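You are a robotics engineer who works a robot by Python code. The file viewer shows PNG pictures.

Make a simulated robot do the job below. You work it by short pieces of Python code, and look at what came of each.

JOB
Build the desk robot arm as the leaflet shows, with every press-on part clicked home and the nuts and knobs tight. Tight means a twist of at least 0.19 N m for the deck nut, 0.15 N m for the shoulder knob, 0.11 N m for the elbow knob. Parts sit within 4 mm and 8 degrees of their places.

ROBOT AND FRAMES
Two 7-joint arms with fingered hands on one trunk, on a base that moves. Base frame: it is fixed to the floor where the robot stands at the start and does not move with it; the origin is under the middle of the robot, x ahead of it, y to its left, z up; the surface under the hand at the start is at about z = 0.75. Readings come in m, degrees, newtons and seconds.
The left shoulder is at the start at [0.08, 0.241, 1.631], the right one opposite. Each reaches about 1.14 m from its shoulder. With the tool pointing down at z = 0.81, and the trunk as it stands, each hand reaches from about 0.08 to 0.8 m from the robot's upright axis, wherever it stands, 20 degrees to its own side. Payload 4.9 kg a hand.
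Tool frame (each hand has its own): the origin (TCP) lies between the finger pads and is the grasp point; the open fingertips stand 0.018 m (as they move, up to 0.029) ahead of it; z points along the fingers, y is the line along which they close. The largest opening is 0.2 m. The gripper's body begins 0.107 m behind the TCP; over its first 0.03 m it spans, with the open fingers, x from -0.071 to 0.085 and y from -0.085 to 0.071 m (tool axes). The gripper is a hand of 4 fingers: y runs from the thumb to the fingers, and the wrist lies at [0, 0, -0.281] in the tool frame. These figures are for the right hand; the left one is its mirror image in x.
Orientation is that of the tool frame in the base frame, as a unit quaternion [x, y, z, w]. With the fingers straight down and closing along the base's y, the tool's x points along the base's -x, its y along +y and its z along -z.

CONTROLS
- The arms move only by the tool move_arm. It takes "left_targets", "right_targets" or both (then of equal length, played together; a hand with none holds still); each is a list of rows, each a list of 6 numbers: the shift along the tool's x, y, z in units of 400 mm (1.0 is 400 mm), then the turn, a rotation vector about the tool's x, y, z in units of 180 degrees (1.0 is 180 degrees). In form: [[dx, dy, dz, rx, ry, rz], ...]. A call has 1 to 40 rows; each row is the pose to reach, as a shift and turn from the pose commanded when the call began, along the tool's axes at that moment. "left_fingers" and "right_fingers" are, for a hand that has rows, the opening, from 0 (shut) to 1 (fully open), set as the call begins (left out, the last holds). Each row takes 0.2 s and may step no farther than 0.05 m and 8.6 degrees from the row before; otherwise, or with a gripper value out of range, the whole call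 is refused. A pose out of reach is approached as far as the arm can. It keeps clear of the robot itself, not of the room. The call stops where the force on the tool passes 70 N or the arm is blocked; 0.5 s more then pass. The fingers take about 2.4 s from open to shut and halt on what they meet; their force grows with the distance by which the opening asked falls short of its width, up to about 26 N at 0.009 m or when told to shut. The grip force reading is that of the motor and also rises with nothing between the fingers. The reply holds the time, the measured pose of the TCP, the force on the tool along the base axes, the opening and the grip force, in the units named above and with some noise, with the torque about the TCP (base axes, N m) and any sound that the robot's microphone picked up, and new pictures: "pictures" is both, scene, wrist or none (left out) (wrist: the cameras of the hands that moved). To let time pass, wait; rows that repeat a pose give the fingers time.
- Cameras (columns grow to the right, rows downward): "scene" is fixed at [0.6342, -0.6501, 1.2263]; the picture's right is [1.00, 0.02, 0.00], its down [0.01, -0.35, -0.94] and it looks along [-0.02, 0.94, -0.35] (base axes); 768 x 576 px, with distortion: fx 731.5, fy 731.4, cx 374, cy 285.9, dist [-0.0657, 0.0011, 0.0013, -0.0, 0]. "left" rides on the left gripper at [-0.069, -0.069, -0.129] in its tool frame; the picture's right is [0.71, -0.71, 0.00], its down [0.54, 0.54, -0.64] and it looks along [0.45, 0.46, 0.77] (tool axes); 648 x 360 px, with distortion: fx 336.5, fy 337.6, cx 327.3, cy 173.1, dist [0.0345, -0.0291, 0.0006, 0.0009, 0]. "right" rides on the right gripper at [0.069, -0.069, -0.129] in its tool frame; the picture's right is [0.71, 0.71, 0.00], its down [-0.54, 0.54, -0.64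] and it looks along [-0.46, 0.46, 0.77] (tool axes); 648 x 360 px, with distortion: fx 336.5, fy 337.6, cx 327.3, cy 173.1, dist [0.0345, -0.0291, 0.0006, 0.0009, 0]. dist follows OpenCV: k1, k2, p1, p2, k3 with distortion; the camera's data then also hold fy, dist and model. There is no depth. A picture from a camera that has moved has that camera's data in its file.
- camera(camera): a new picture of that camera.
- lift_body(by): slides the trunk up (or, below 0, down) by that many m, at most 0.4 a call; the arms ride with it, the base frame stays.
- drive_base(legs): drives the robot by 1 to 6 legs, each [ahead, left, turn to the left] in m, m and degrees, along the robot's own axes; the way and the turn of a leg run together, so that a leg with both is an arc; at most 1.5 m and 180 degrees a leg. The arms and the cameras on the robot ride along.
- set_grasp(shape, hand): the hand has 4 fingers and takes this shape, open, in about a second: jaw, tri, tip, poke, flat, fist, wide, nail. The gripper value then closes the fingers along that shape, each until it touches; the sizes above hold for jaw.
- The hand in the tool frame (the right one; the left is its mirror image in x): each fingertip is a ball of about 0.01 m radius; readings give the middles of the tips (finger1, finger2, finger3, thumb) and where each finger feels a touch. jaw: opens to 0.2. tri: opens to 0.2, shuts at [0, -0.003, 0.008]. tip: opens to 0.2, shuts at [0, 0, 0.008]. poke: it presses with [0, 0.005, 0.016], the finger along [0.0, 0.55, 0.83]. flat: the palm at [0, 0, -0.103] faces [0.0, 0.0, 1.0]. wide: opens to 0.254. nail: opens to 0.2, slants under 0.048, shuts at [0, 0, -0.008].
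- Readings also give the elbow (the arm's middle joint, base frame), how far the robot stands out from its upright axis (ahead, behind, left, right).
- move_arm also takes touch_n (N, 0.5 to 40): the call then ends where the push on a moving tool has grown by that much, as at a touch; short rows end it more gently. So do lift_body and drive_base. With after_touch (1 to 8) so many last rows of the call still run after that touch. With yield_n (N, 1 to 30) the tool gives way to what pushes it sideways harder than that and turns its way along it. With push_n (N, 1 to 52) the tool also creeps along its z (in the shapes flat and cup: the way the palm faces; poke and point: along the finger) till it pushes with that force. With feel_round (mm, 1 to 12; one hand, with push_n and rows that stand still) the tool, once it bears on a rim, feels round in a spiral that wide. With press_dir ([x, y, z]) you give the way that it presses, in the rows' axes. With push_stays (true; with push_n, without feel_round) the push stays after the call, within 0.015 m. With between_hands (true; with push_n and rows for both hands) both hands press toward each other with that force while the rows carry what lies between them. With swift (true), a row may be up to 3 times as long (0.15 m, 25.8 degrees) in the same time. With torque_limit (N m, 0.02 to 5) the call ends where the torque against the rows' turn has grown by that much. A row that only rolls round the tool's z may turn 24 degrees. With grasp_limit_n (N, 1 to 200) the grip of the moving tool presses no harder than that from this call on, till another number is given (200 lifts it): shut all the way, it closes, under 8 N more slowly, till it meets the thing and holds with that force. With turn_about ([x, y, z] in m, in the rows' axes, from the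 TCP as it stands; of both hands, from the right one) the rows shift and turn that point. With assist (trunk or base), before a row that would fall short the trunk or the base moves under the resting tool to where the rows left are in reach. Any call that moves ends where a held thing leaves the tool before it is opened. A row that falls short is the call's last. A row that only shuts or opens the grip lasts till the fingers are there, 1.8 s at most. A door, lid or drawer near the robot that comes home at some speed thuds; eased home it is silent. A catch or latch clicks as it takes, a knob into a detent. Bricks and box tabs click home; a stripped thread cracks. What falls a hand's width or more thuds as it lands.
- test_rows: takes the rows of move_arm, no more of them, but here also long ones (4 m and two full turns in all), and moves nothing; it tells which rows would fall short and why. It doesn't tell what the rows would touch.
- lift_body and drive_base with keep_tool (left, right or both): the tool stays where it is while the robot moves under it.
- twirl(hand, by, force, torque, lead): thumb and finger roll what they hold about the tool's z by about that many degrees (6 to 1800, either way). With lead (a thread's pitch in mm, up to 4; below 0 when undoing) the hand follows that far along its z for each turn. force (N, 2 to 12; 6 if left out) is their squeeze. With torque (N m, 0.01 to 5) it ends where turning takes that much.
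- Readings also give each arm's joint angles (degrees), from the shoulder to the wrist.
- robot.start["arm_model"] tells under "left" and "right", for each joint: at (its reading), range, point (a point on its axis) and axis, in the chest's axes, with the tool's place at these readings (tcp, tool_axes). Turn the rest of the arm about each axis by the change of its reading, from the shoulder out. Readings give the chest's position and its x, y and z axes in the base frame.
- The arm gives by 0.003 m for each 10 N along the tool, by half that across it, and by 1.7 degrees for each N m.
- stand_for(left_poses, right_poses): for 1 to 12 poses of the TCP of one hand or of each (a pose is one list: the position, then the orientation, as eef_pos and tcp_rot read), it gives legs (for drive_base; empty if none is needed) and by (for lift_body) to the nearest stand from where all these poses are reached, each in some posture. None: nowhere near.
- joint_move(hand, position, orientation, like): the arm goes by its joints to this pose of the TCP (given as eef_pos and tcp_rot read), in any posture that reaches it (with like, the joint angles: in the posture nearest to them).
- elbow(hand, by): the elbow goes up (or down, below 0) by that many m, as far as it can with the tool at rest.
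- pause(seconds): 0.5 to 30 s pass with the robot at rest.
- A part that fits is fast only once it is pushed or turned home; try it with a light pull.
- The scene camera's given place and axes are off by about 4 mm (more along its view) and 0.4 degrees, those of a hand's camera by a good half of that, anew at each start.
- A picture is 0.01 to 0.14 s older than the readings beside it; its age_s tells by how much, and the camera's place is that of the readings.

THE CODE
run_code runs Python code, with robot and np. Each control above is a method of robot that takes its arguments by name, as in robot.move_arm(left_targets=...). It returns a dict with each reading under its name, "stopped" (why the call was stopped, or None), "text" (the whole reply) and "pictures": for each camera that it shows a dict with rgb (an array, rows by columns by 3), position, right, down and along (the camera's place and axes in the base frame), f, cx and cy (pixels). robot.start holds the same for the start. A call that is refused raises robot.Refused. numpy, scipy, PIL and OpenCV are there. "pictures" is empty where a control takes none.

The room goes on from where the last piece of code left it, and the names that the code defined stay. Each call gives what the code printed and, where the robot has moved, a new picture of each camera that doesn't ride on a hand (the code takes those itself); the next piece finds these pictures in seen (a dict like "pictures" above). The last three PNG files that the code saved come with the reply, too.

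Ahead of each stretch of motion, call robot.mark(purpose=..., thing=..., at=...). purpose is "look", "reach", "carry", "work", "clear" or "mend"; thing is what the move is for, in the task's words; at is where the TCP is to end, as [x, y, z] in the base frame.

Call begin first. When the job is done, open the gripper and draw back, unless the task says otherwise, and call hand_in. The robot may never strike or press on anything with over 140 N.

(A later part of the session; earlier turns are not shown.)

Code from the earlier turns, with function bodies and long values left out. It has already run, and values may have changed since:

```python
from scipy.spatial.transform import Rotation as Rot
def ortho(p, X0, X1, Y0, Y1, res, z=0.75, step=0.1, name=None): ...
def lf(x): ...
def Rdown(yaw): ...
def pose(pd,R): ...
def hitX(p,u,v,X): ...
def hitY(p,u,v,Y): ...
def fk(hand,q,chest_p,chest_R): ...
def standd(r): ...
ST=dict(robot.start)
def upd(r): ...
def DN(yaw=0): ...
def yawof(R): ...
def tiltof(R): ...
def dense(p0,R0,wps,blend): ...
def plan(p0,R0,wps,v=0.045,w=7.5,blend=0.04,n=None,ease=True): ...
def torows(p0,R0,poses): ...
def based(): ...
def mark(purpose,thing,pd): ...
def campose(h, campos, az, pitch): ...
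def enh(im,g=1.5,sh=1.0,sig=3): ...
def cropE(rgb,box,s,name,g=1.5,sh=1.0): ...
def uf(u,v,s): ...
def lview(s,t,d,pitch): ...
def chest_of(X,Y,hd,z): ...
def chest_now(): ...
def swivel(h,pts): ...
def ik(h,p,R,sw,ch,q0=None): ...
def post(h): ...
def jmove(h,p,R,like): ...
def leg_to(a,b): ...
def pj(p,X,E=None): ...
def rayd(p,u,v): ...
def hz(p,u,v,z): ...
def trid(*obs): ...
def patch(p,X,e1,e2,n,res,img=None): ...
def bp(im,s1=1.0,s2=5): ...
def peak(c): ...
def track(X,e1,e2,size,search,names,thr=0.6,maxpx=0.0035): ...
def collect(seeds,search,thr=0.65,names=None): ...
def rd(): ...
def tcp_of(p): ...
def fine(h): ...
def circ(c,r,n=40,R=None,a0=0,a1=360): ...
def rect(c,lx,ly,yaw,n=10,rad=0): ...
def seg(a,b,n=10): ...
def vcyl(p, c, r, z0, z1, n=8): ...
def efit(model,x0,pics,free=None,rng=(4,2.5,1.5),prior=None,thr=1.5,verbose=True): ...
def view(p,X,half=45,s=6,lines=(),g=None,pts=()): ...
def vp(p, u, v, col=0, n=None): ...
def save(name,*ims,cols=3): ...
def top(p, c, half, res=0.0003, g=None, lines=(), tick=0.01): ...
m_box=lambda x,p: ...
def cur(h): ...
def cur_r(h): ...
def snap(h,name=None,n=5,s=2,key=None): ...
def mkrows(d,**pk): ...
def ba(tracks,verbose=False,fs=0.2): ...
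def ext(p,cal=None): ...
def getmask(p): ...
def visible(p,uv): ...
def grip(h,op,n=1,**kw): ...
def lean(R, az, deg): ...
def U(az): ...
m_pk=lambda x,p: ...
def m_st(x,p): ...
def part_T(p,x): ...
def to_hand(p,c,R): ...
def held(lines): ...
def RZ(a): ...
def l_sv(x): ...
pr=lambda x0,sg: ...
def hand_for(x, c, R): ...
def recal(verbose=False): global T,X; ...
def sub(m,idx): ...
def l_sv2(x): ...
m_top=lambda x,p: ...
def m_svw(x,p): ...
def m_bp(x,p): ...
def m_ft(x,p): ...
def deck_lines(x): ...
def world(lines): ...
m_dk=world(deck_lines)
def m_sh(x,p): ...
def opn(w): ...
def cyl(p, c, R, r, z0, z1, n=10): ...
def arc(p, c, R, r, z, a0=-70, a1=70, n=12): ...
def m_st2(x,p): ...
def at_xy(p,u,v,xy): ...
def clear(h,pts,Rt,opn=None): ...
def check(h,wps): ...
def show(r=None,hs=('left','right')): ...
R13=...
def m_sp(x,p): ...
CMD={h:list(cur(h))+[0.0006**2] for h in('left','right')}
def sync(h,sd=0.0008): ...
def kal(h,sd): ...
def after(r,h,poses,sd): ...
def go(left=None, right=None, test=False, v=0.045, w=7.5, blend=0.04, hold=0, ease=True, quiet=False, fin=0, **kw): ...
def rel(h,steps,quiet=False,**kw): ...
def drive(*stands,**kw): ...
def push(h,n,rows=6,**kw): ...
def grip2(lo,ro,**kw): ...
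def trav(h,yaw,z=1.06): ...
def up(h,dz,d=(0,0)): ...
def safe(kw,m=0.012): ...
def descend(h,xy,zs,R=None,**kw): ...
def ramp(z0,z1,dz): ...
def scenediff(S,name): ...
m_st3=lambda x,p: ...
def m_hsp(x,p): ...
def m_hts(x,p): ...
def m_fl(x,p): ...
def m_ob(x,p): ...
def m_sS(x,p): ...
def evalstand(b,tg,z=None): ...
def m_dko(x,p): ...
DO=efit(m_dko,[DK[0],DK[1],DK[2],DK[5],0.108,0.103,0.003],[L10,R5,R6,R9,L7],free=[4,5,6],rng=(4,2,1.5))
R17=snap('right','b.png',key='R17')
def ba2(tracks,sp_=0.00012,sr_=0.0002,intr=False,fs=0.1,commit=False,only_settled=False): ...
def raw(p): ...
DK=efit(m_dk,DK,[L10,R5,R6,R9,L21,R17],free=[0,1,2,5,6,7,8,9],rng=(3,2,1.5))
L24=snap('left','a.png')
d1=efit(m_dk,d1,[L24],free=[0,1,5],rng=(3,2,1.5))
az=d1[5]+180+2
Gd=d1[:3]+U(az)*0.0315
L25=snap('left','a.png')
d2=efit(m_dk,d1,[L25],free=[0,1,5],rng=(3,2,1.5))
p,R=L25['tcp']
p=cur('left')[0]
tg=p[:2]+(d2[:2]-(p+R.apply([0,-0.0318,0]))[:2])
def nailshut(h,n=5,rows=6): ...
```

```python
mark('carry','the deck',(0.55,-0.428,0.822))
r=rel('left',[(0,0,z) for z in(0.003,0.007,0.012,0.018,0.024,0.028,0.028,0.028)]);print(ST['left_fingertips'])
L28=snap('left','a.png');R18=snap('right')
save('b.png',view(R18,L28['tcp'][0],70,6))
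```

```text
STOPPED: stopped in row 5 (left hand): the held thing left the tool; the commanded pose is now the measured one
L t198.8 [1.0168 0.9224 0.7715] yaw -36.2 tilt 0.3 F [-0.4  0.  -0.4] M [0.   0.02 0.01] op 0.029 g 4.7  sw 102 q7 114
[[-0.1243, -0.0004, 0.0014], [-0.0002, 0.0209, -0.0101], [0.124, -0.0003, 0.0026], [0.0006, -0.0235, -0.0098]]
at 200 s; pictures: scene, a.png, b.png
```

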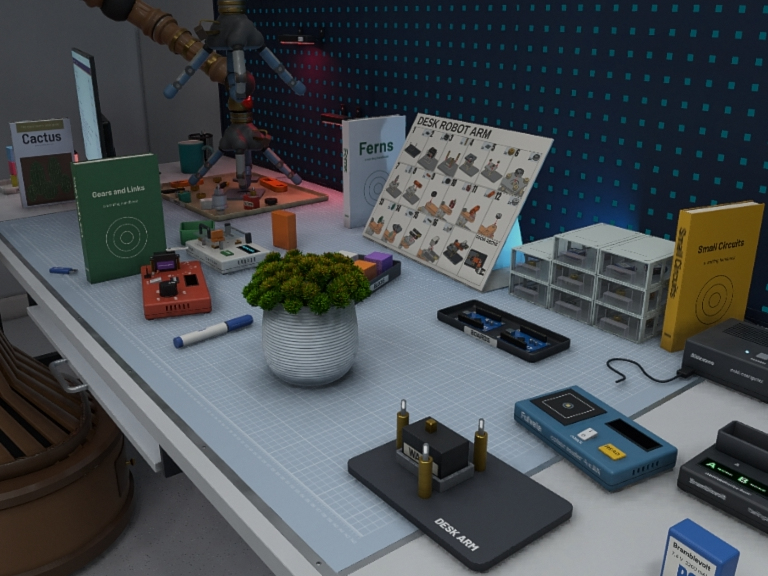

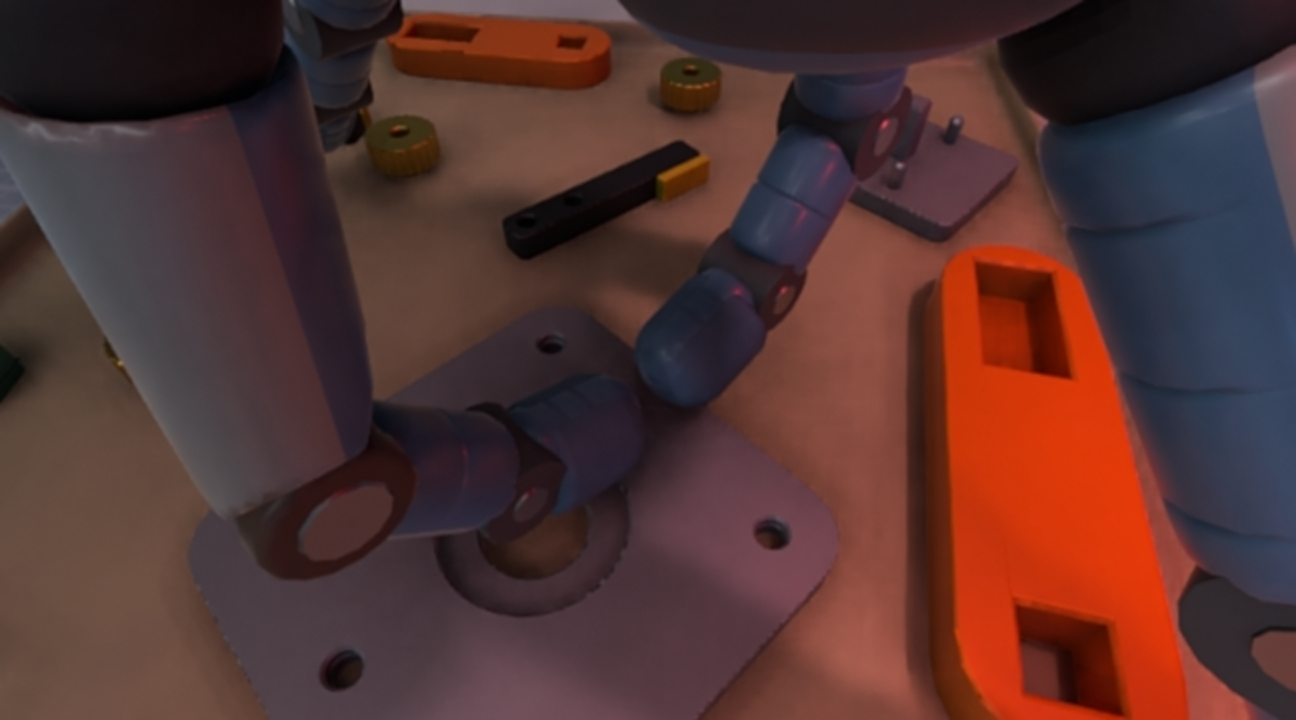

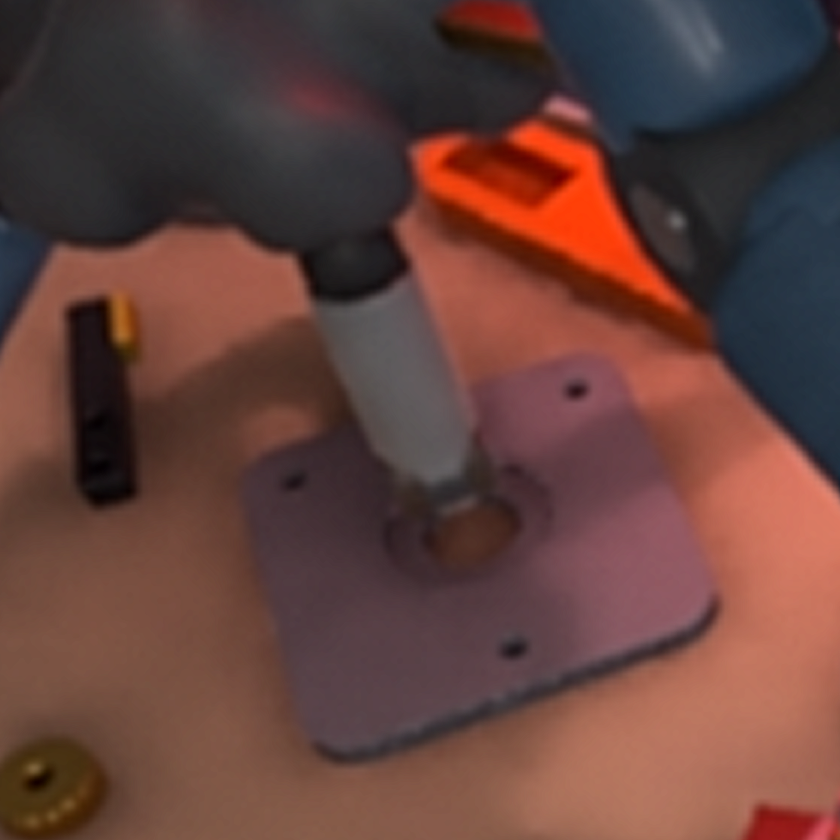

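```python
mark('mend','the deck (grip anew with four fingers, pressed down)',(0.996,0.893,0.774))
d1=efit(m_dk,d2,[L28],free=[0,1,5],rng=(5,3,2,1.5))
DC=d1[:3]+U(d1[5])*DO[6];ydk=d1[5]+90
r=go(left=[up('left',0.025),((DC[0],DC[1],0.815),DN(ydk))],v=0.02,quiet=True)
r=upd(robot.set_grasp(shape='jaw',hand='left'))
r=go(left=[((DC[0],DC[1],0.795),DN(ydk))],v=0.004,hold=1,left_fingers=opn(0.118))
L29=snap('left','a.png');d1=efit(m_dk,d1,[L29],free=[0,1,5],rng=(3,2,1.5));print(ST['left_fingertips'])
```

```text
fit [   0.9963    0.8944    0.761     0.        0.     -127.9614    0.046     0.036     0.039     0.0221    0.0032] n 51/72 med 0.40 px
L t204.4 [0.9953 0.8925 0.7947] yaw -37.9 tilt 0.2 F [ 0.2  0.3 -0.2] M [0.   0.   0.02] op 0.1179 g 0.0  sw 102 q7 118
   err [[1.8, 1.7, -0.3]]
fit [   0.9984    0.8953    0.761     0.        0.     -128.4677    0.046     0.036     0.039     0.0221    0.0032] n 66/72 med 0.36 px
[[-0.0683, -0.0001, 0.0082], [0.0005, 0.0685, 0.0081], [0.0686, -0.0003, 0.0079], [0.0007, -0.0695, 0.0077]]
at 204 s; pictures: scene, a.png
```

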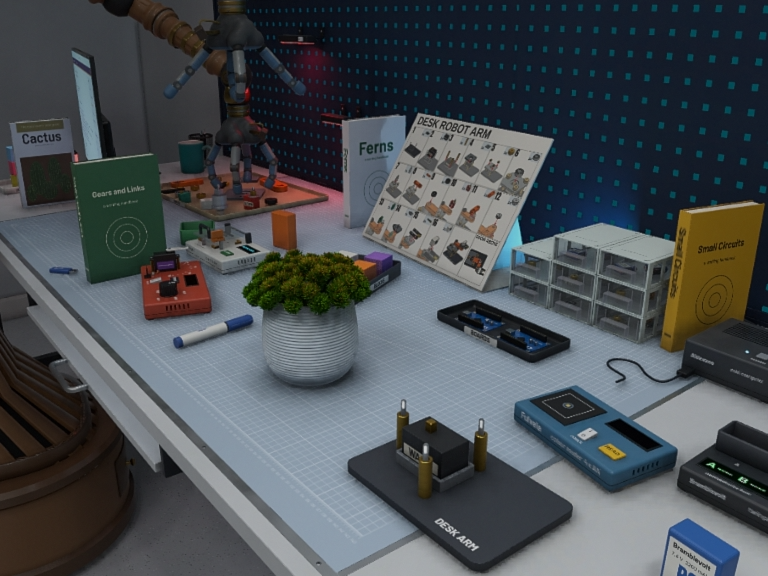

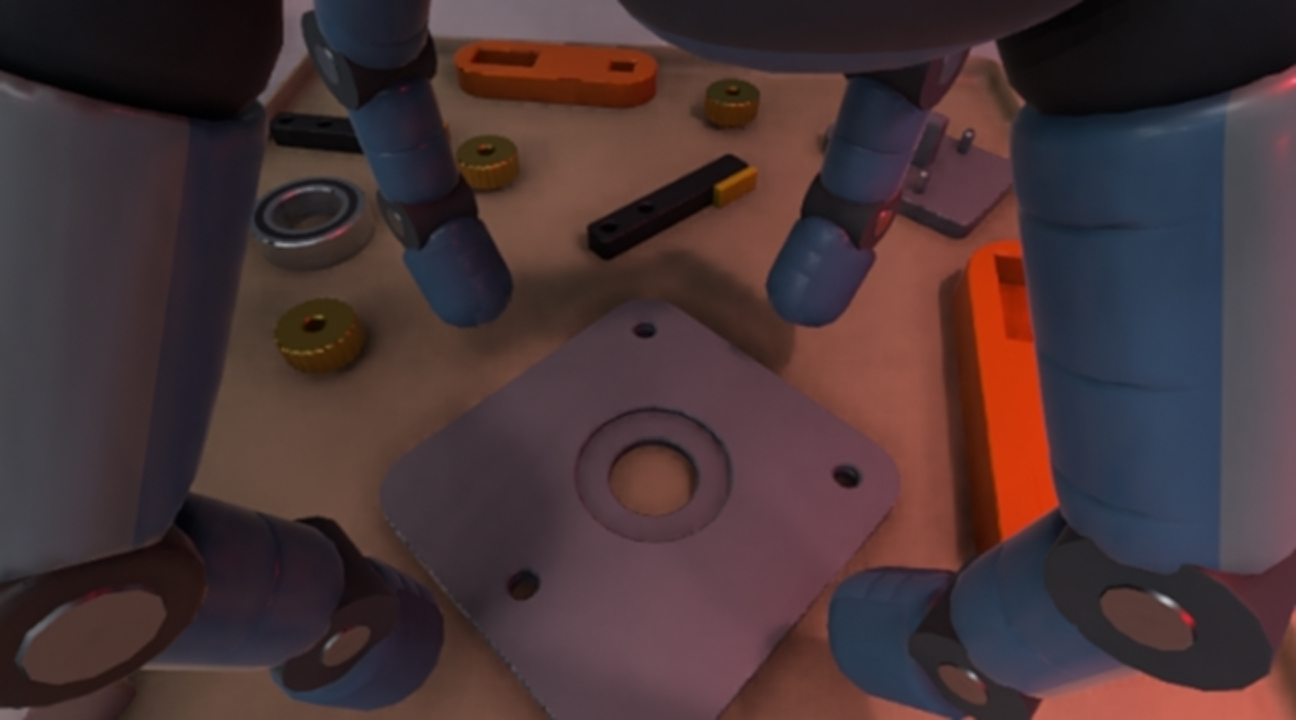

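```python
DC=d1[:3]+U(d1[5])*DO[6]
r=descend('left',DC,ramp(0.7947,0.762,0.004),touch_n=6)
r=push('left',24,4)
r=upd(robot.move_arm(left_targets=[[0]*6]*10,left_fingers=0.0,grasp_limit_n=200,push_n=20));show(r,('left',));print(ST['left_fingertips'],ST['left_force'])
sync('left');CMD['left'][0]=CMD['left'][0]-[0,0,0.0003*ST['left_force'][2]]
L30=snap('left','a.png')
```

```text
STOPPED: stopped in row 8 (left hand): the force on the tool changed by as much as was asked; the commanded pose now lies on the row's line, as far along as the tool got
L t206.5 [0.9956 0.8903 0.7755] yaw -38.0 tilt 0.1 F [ 0.3  0.2 -0.2] M [ 0.01 -0.07 -0.03] op 0.1182 g 0.1  sw 102 q7 117
L t207.8 [0.9968 0.8908 0.7754] yaw -37.9 tilt 0.4 F [-1.7  0.7 19.6] M [0.18 0.01 0.05] op 0.1182 g 0.0 touch (-68.7,-1.0,19.3) (-0.2,69.5,19.6) (71.7,-0.1,18.4) (0.2,-73.4,18.0) sw 101 q7 117
   F now [-3.   1.6 25. ]
L t210.1 [0.999  0.8904 0.7744] yaw -37.8 tilt 0.3 F [ 0.1 -0.3 20.1] M [0.22 0.05 0.06] op 0.1092 g 0.0 touch (-60.4,-2.6,18.3) (-0.6,63.4,19.6) (70.8,-0.1,18.7) (0.1,-66.8,18.4) sw 101 q7 117
[[-0.0605, 0.0003, 0.0084], [-0.0001, 0.0638, 0.0081], [0.07, 0.001, 0.0084], [0.0005, -0.0643, 0.008]] [2.8, 0.9, 20.5]
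at 210 s; pictures: scene, a.png
```

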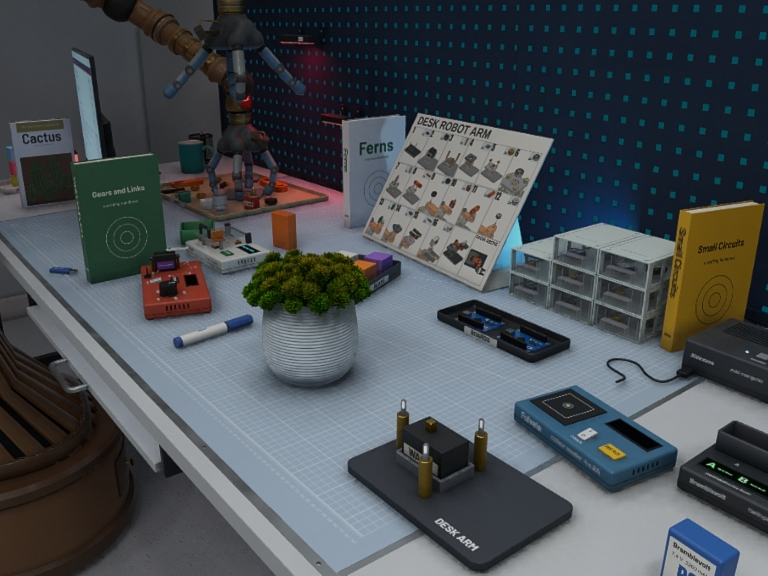

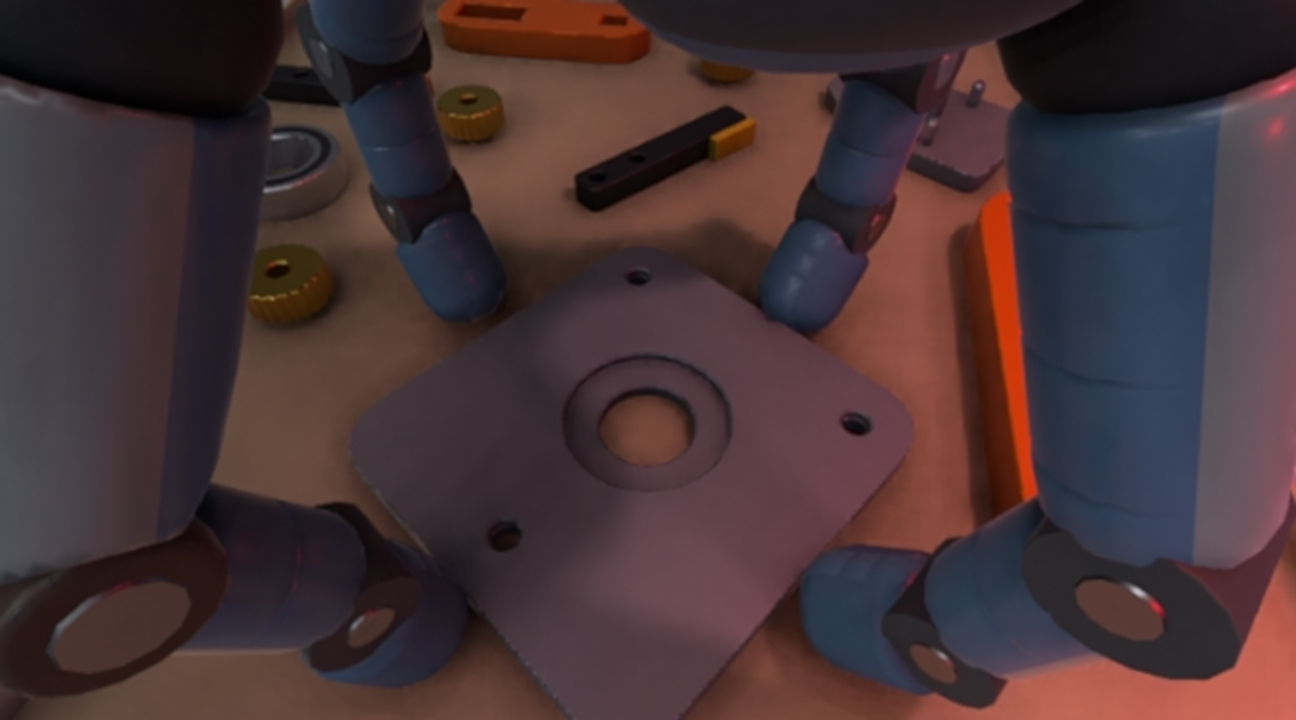

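```python
r=rel('left',[(-0.0015,0,z) for z in(0.003,0.0055,0.006,0.006,0.006,0.006,0.006,0.006,0.006,0.006)],left_fingers=0.0,grasp_limit_n=200);print(ST['left_fingertips'],ST['left_force'])
L30=snap('left','a.png')
```

```text
L t212.1 [0.9948 0.8922 0.7785] yaw -37.9 tilt 0.3 F [-0.2  0.9 14.1] M [-0.23  0.06  0.05] op 0.0832 g 26.1 touch - (-5.2,52.2,15.4) (44.9,3.0,15.6) (1.0,-56.7,16.2) sw 101 q7 117
[[-0.0196, 0.0002, -0.0033], [-0.0055, 0.0505, 0.0066], [0.045, 0.0042, 0.0049], [-0.0002, -0.0521, 0.0071]] [-1.7, 0.6, 15.0]
at 212 s; pictures: scene, a.png
```

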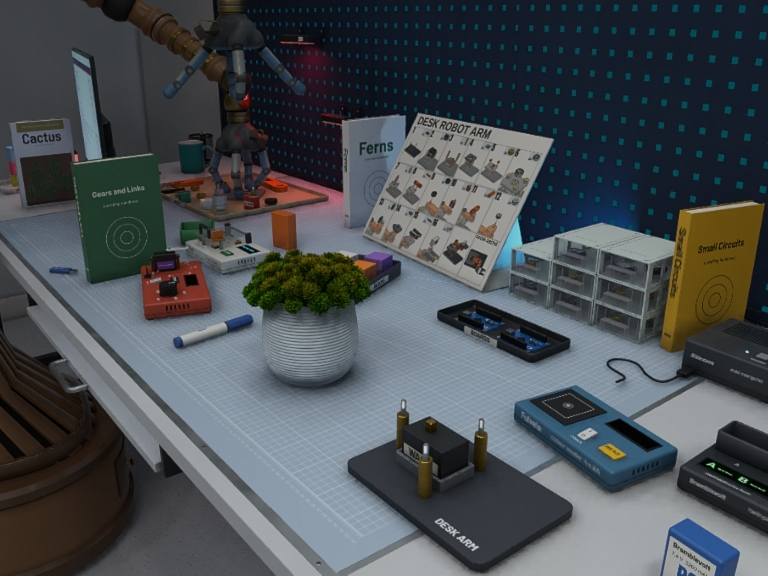

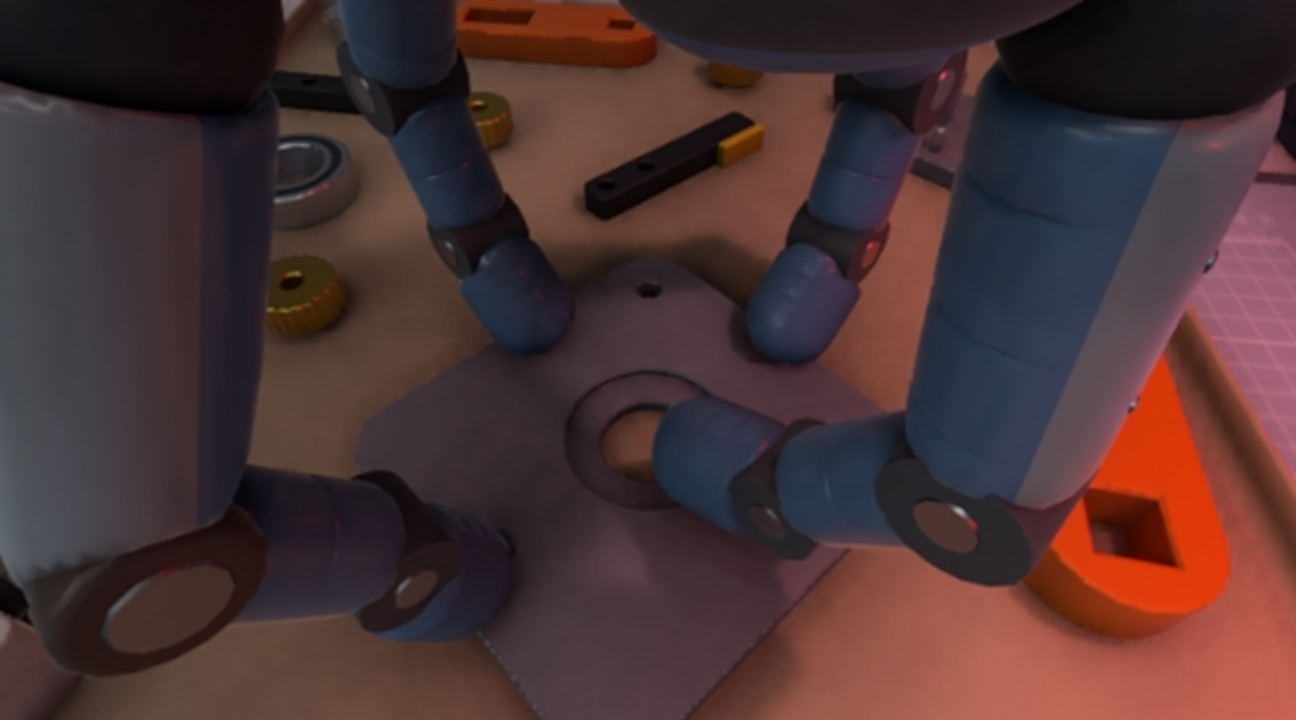

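```python
mark('mend','the deck (grip anew with the nails)',(0.977,0.867,0.758))
sync('left');CMD['left'][0]=CMD['left'][0]-[0,0,0.0045]
r=go(left=[((0.992,0.885,0.85),DN(-40))],v=0.012,hold=2,left_fingers=opn(0.13))
L31=snap('left','a.png',key='L31');R19=snap('right')
d1=efit(m_dk,d1,[raw(L31)],free=[0,1,5],rng=(5,3,2,1.5))
save('b.png',top(L31,(0.98,0.95,0.765),0.22,0.0006,tick=0.025),top(R19,(0.98,0.95,0.765),0.22,0.0006,tick=0.025))
```

```text
L t214.5 [0.992  0.8838 0.8477] yaw -40.3 tilt 0.3 F [-0.1  0.3 -0.3] M [-0.04  0.    0.  ] op 0.1309 g 0.0  sw 102 q7 118
   err [[0.0, -1.2, -2.3]]
fit [   0.9959    0.8946    0.761     0.        0.     -128.2802    0.046     0.036     0.039     0.0221    0.0032] n 64/72 med 0.22 px
at 215 s; pictures: scene, a.png, b.png
```

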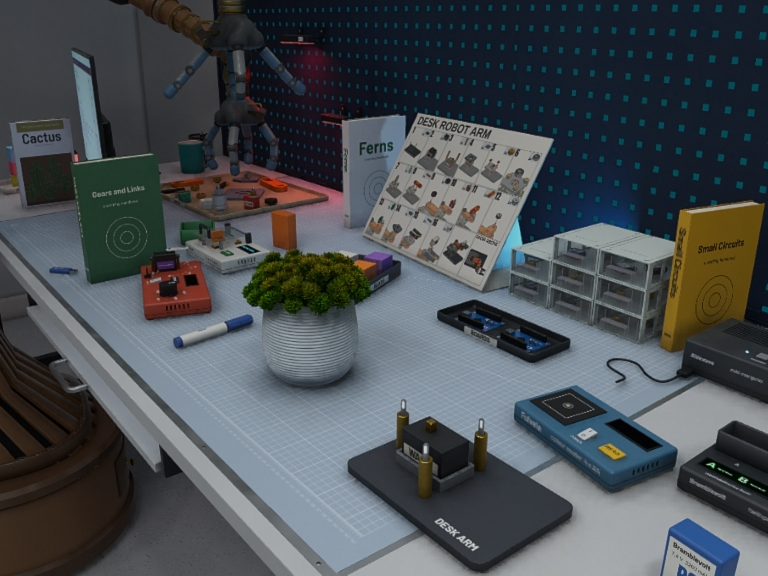

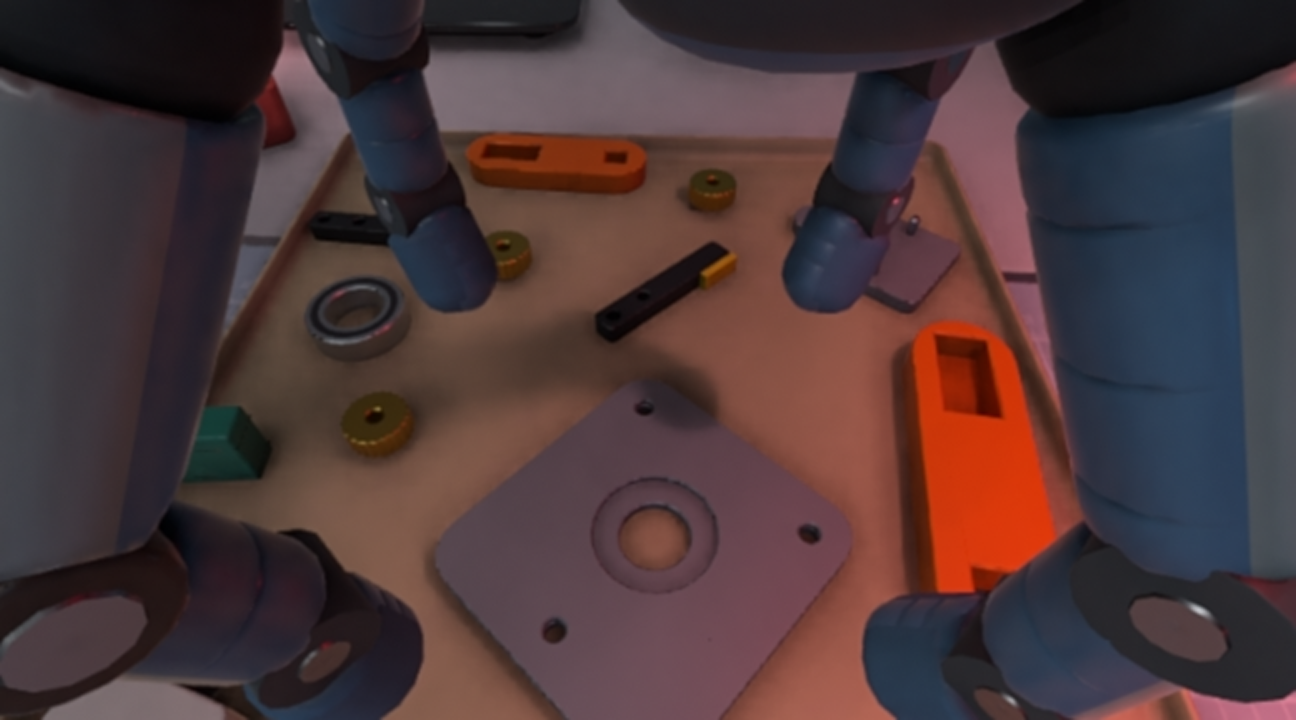

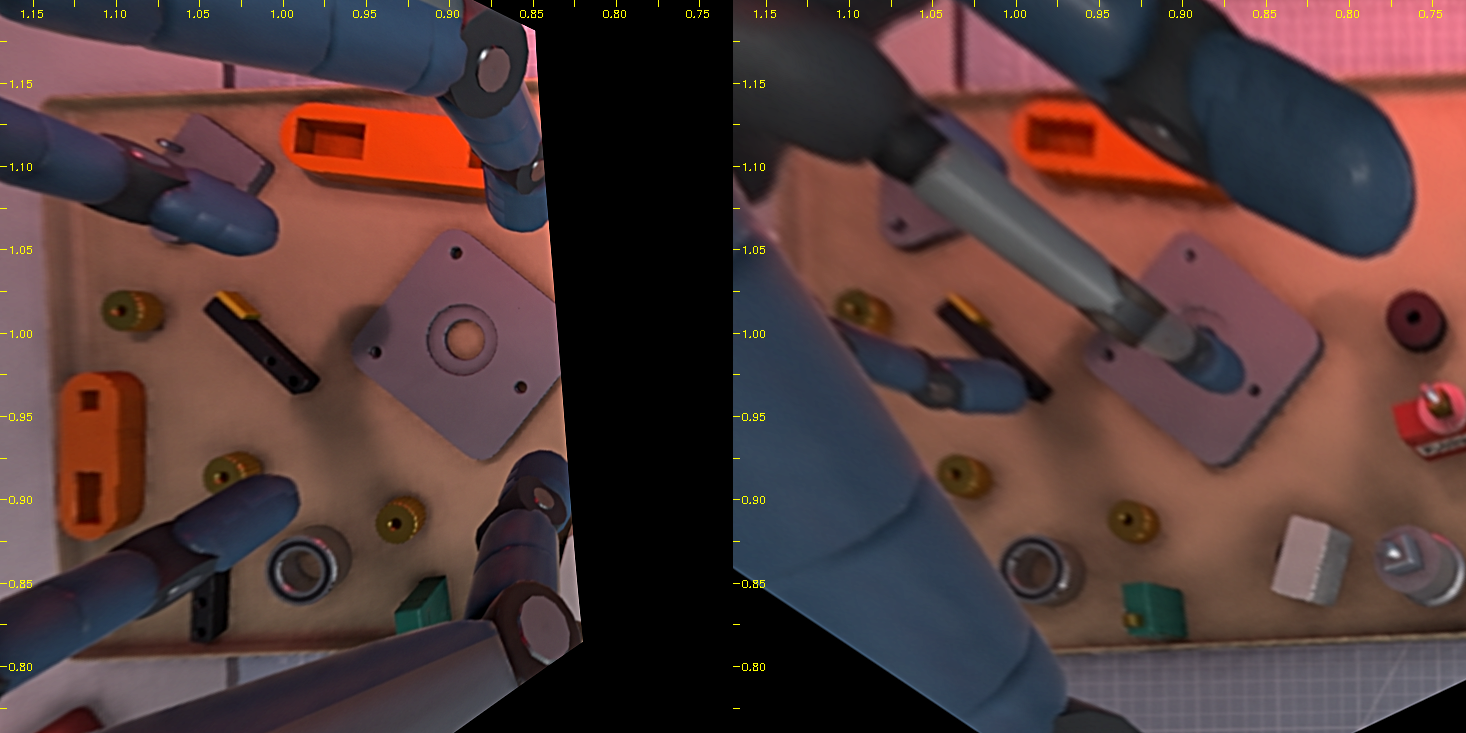

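```python
r=upd(robot.set_grasp(shape='nail',hand='left'))
az=d1[5]+180+1.5;Gd=d1[:3]+U(az)*0.032
r=go(left=[((Gd[0],Gd[1],0.81),DN(az-90)),((Gd[0],Gd[1],0.775),DN(az-90))],v=0.008,hold=3,left_fingers=opn(0.041));print(ST['left_fingertips'])
L25=snap('left');d2=efit(m_dk,d1,[L25],free=[0,1,5],rng=(3,2,1.5))
Gd=d2[:3]+U(az)*0.032;print(Gd)
r=descend('left',Gd,ramp(0.775,0.751,0.0025),touch_n=4);print(ST['left_fingertips'])
L26=snap('left','a.png')
```

```text
L t220.1 [1.014 0.919 0.774] yaw -36.6 tilt 0.1 F [-0.1  0.  -0.1] M [ 0.03 -0.03  0.  ] op 0.0411 g 0.0  sw 101 q7 114
   err [[-1.0, -1.2, -1.0]]
[[-0.1433, -0.0009, -0.0105], [0.0003, 0.0301, -0.0079], [0.1423, 0.0004, -0.0113], [0.0001, -0.0298, -0.0074]]
fit [   0.9955    0.8946    0.761     0.        0.     -127.5952    0.046     0.036     0.039     0.0221    0.0032] n 54/72 med 0.29 px
[1.0146 0.9202 0.761 ]
STOPPED: stopped in row 8 (left hand): the force on the tool changed by as much as was asked; the commanded pose now lies on the row's line, as far along as the tool got
L t222.2 [1.0151 0.9194 0.7577] yaw -36.7 tilt 0.1 F [ 0.7 -0.4  0.2] M [-0.04 -0.05  0.  ] op 0.041 g 0.0 touch - - - (-0.9,-56.4,-5.5) sw 101 q7 113
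[[-0.1401, 0.0, -0.0079], [0.0003, 0.0301, -0.0079], [0.1423, 0.0004, -0.0113], [0.0001, -0.0298, -0.0074]]
at 222 s; pictures: scene, a.png
```

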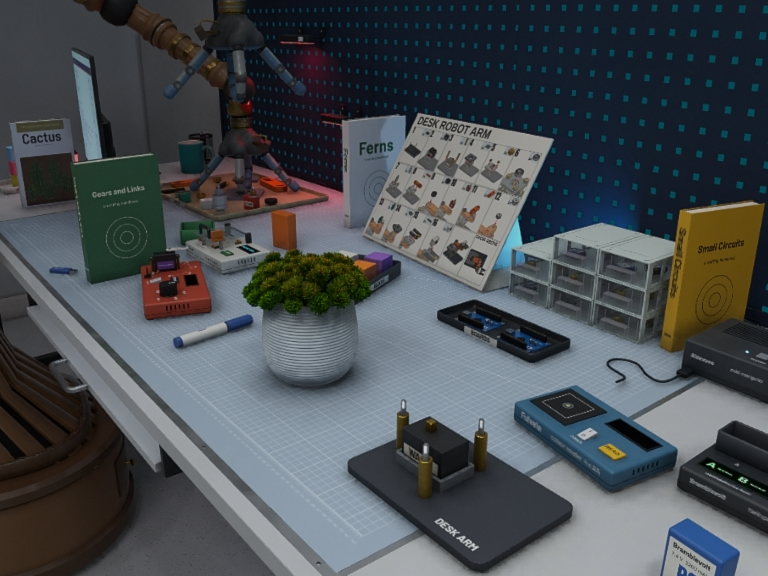

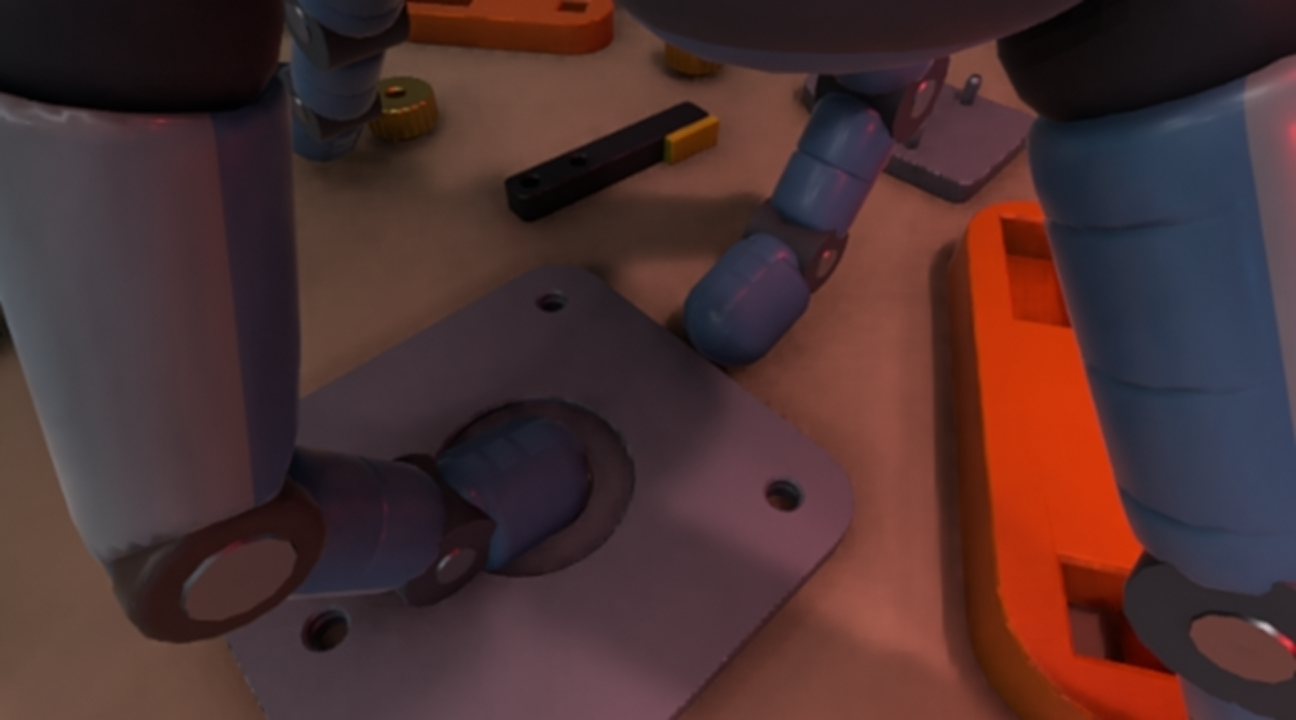

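```python
r=push('left',5,3)
r=upd(robot.move_arm(left_targets=[[0]*6]*7,left_fingers=opn(0.027),grasp_limit_n=12,push_n=4));show(r,('left',));print(ST['left_fingertips'],ST['left_force'])
sync('left');CMD['left'][0]=CMD['left'][0]-[0,0,0.0003*ST['left_force'][2]]
L27=snap('left','a.png')
```

```text
L t223.1 [1.015  0.9198 0.7574] yaw -36.7 tilt 0.4 F [0.1 0.2 3.6] M [-0.16  0.15 -0.02] op 0.041 g 0.1 touch - - - (0.0,-56.1,-5.0) sw 101 q7 113
   F now [-0.6  1.4  3.8]
L t225.1 [1.0154 0.9197 0.7611] yaw -36.7 tilt 0.3 F [ 0.  -0.5  5.2] M [-0.05 -0.1   0.03] op 0.0334 g 11.9 touch (-131.7,-0.6,5.8) (2.9,18.9,-3.4) (131.5,-0.1,5.2) (1.5,-20.0,1.2) sw 101 q7 114
[[-0.1315, -0.0007, -0.0016], [-0.0005, 0.0258, -0.0097], [0.1319, 0.0008, -0.0033], [-0.0008, -0.0256, -0.0085]] [0.6, -0.1, 6.3]
at 225 s; pictures: scene, a.png
```

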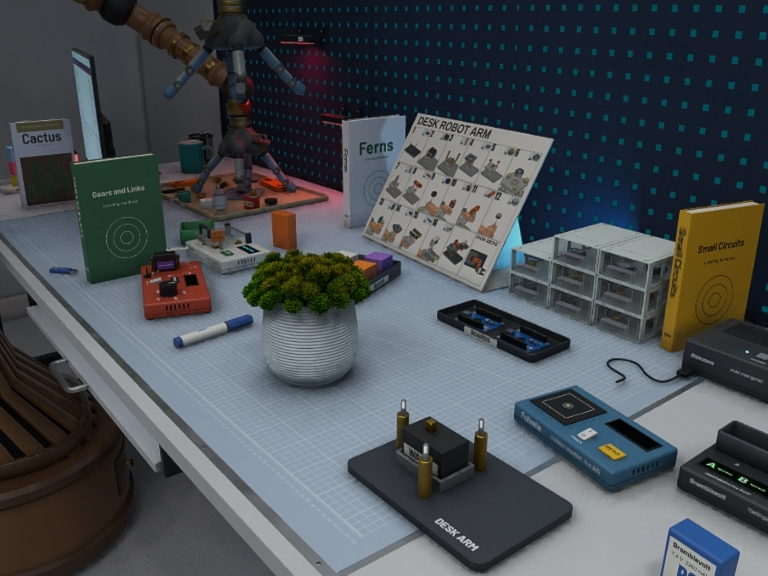

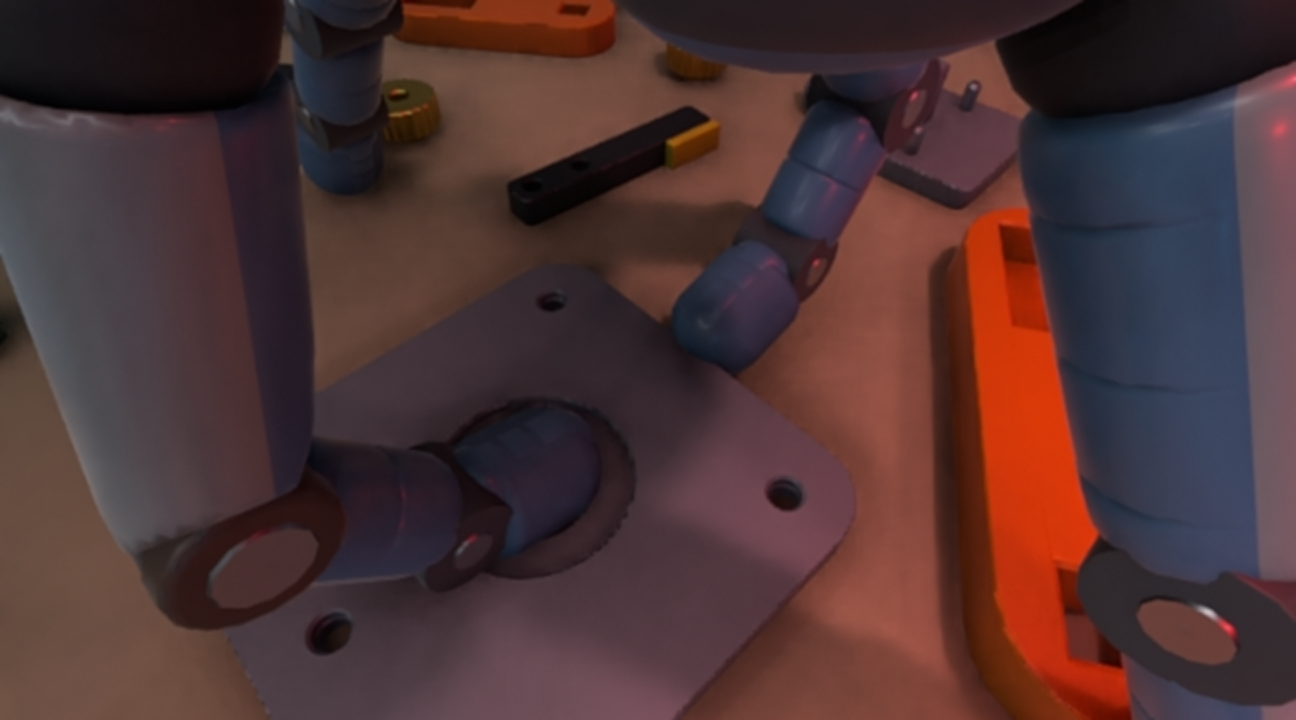

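```python
mark('carry','the deck',(0.55,-0.428,0.822))
m_hdk=held(lambda x: deck_lines(np.r_[x[:6],DK[6:11]])[:3]+[circ((0,0,0),DK[9],20,a0=70,a1=290)]+[l+[DO[6],0,0] for l in rect((0,0,0),DO[4]-.0005,DO[5]-.0005,0,12,0.014)][1:3])
def fitdeck(p,x0,rng=(4,2.5,1.5)):
    x=efit(m_hdk,x0,[p],rng=rng,prior=pr(x0,[.003,.003,.004,.1,.1,.1]),verbose=False);c,R=part_T(p,x);print('deck',c.round(4),R.as_euler('xyz',degrees=True).round(1),'in hand',(x[:3]*1e3).round(1));return x
HD=fitdeck(L27,to_hand(L27,d2[:3]+[0,0,0.002],RZ(d2[5])))
r=rel('left',[(0,0,z) for z in(0.002,0.004,0.006,0.008,0.010,0.012,0.014,0.014,0.014)]);print(ST['left_fingertips'])
L28=snap('left','a.png');HD=fitdeck(L28,HD,(8,5,3,1.5))
save('b.png',view(L28,part_T(L28,HD)[0],150,2.5,m_hdk(HD,L28)))
```

```text
deck [0.995  0.8931 0.764 ] [   1.5    3.5 -129.3] in hand [  0.4 -33.4  -3. ]
L t227.7 [1.0153 0.92   0.7716] yaw -36.7 tilt 0.2 F [-0.2  0.1 -0.7] M [ 0.02 -0.02  0.04] op 0.0328 g 12.3 touch - (2.6,19.3,-2.2) - (1.0,-19.9,1.1) sw 101 q7 114
[[-0.1253, -0.0002, 0.0031], [-0.0001, 0.0259, -0.0082], [0.1162, -0.0002, 0.0056], [-0.0008, -0.0256, -0.0085]]
deck [0.9955 0.8932 0.7748] [   1.8    3.1 -129.8] in hand [ -0.1 -33.4  -3.3]
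at 228 s; pictures: scene, a.png, b.png
```

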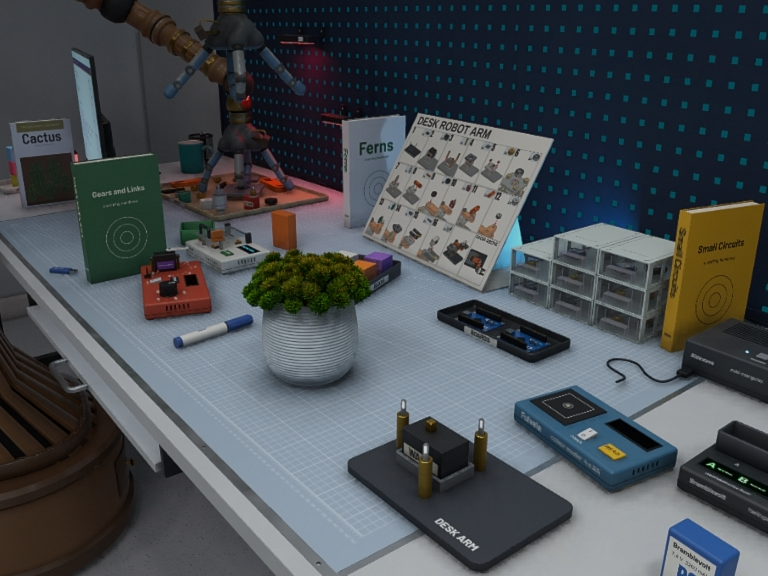

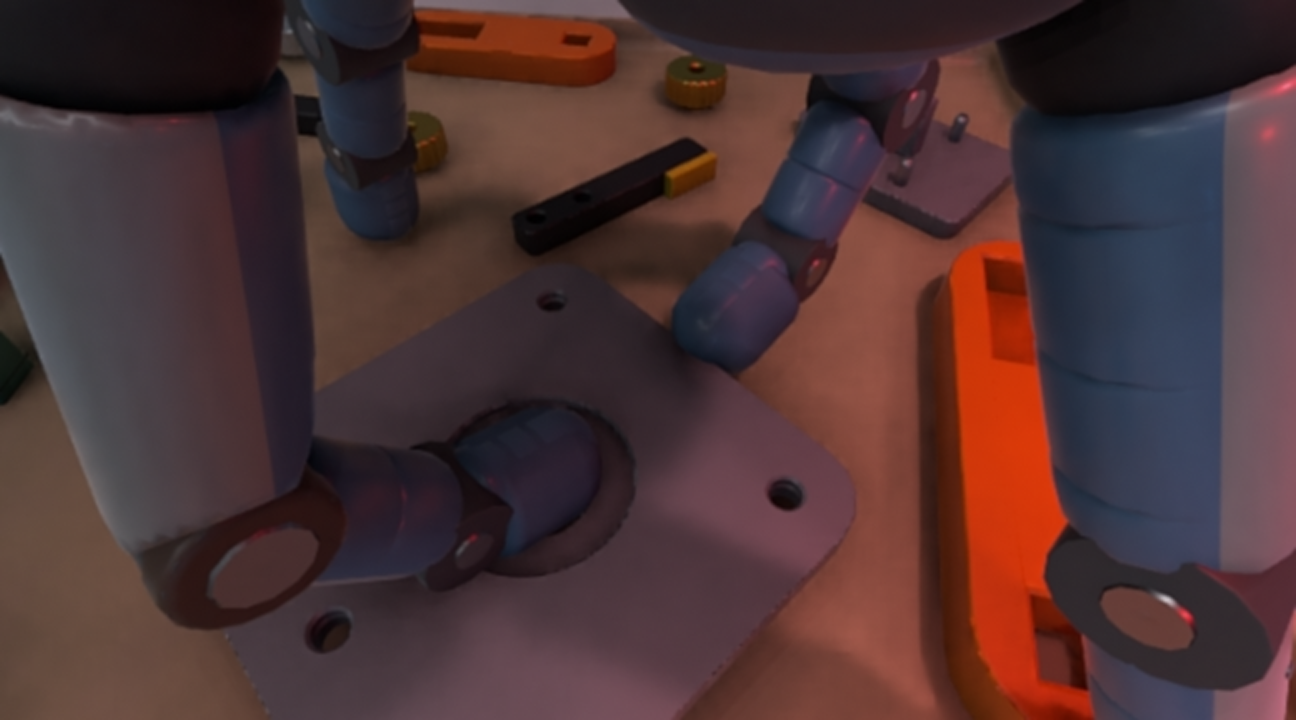

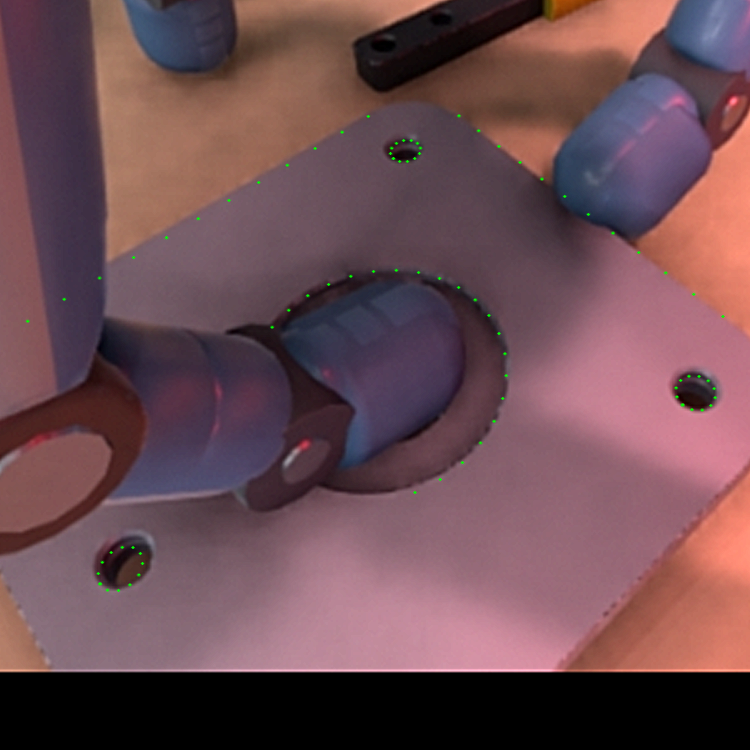

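```python
def m_nut(x,p):
    c=np.array(x[:3]);I=Rot.identity();return [arc(p,c,I,x[3],0,75,285,24),circ(c,x[4],16),arc(p,c,I,x[3],-x[5],-65,65,12)]+cyl(p,c,I,x[3],-.002,-x[5]+.002,3)
N3=efit(m_nut,[0.888,0.936,0.767,0.0128,0.0032,0.012],[L31,L29,L24,R13,R17],rng=(4,2.5,1.5))
kw=dict(left=[up('left',0.07),((0.97,1.03,0.97),DN(-85)),((0.91,1.17,1.05),DN(-145))]);safe(kw)
r=go(w=6,**kw)
L32=snap('left');HD=fitdeck(L32,HD)
kw=dict(right=[((0.88,0.86,0.92),DN(-20)),((N3[0],N3[1],0.805),DN(-20))]);safe(kw)
mark('reach','deck nut 1',(N3[0],N3[1],0.762))
r=go(fin=1,hold=2,**kw)
R20=snap('right','a.png');n3=efit(m_nut,N3,[R20],free=[0,1],rng=(4,2.5,1.5))
save('b.png',view(R20,n3[:3],40,6,m_nut(n3,R20)),view(L31,N3[:3],40,6,m_nut(N3,L31)))
```

```text
fit [0.8866 0.9313 0.7669 0.0118 0.     0.0102] n 231/290 med 0.35 px
 check left ('monitor', 0.102) monitor 0.102 ikerr 0.00 q [  71   92 -105  116   86  -75    0]
18 every row is in reach
L t233.2 [0.9107 1.17   1.0496] yaw -144.8 tilt 0.2 F [-0.5  0.3 -1.8] M [-0.03 -0.01  0.  ] op 0.0318 g 12.3 touch - (0.3,19.9,-3.0) - (0.1,-19.2,0.6) sw 111 q7 1
   err [[0.7, 0.0, -0.4]]
deck [0.8924 1.1961 1.053 ] [ -0.4  -0.5 122.5] in hand [  0.2 -31.9  -3.5]
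 check right ('ferns', 0.066) monitor 0.083 ikerr 0.00 q [   0   70 -111   74   75  -66    1]
12 every row is in reach
R t237.3 [0.8869 0.9284 0.8037] yaw -19.8 tilt 0.2 F [-0.1  0.1 -0.2] M [0.02 0.02 0.02] op 0.0363 g 0.1  sw 88 q7 1
   err [[0.3, -2.8, -1.3]]
fit [0.8877 0.9294 0.7669 0.0118 0.     0.0102] n 46/58 med 0.32 px
at 237 s; pictures: scene, a.png, b.png
```

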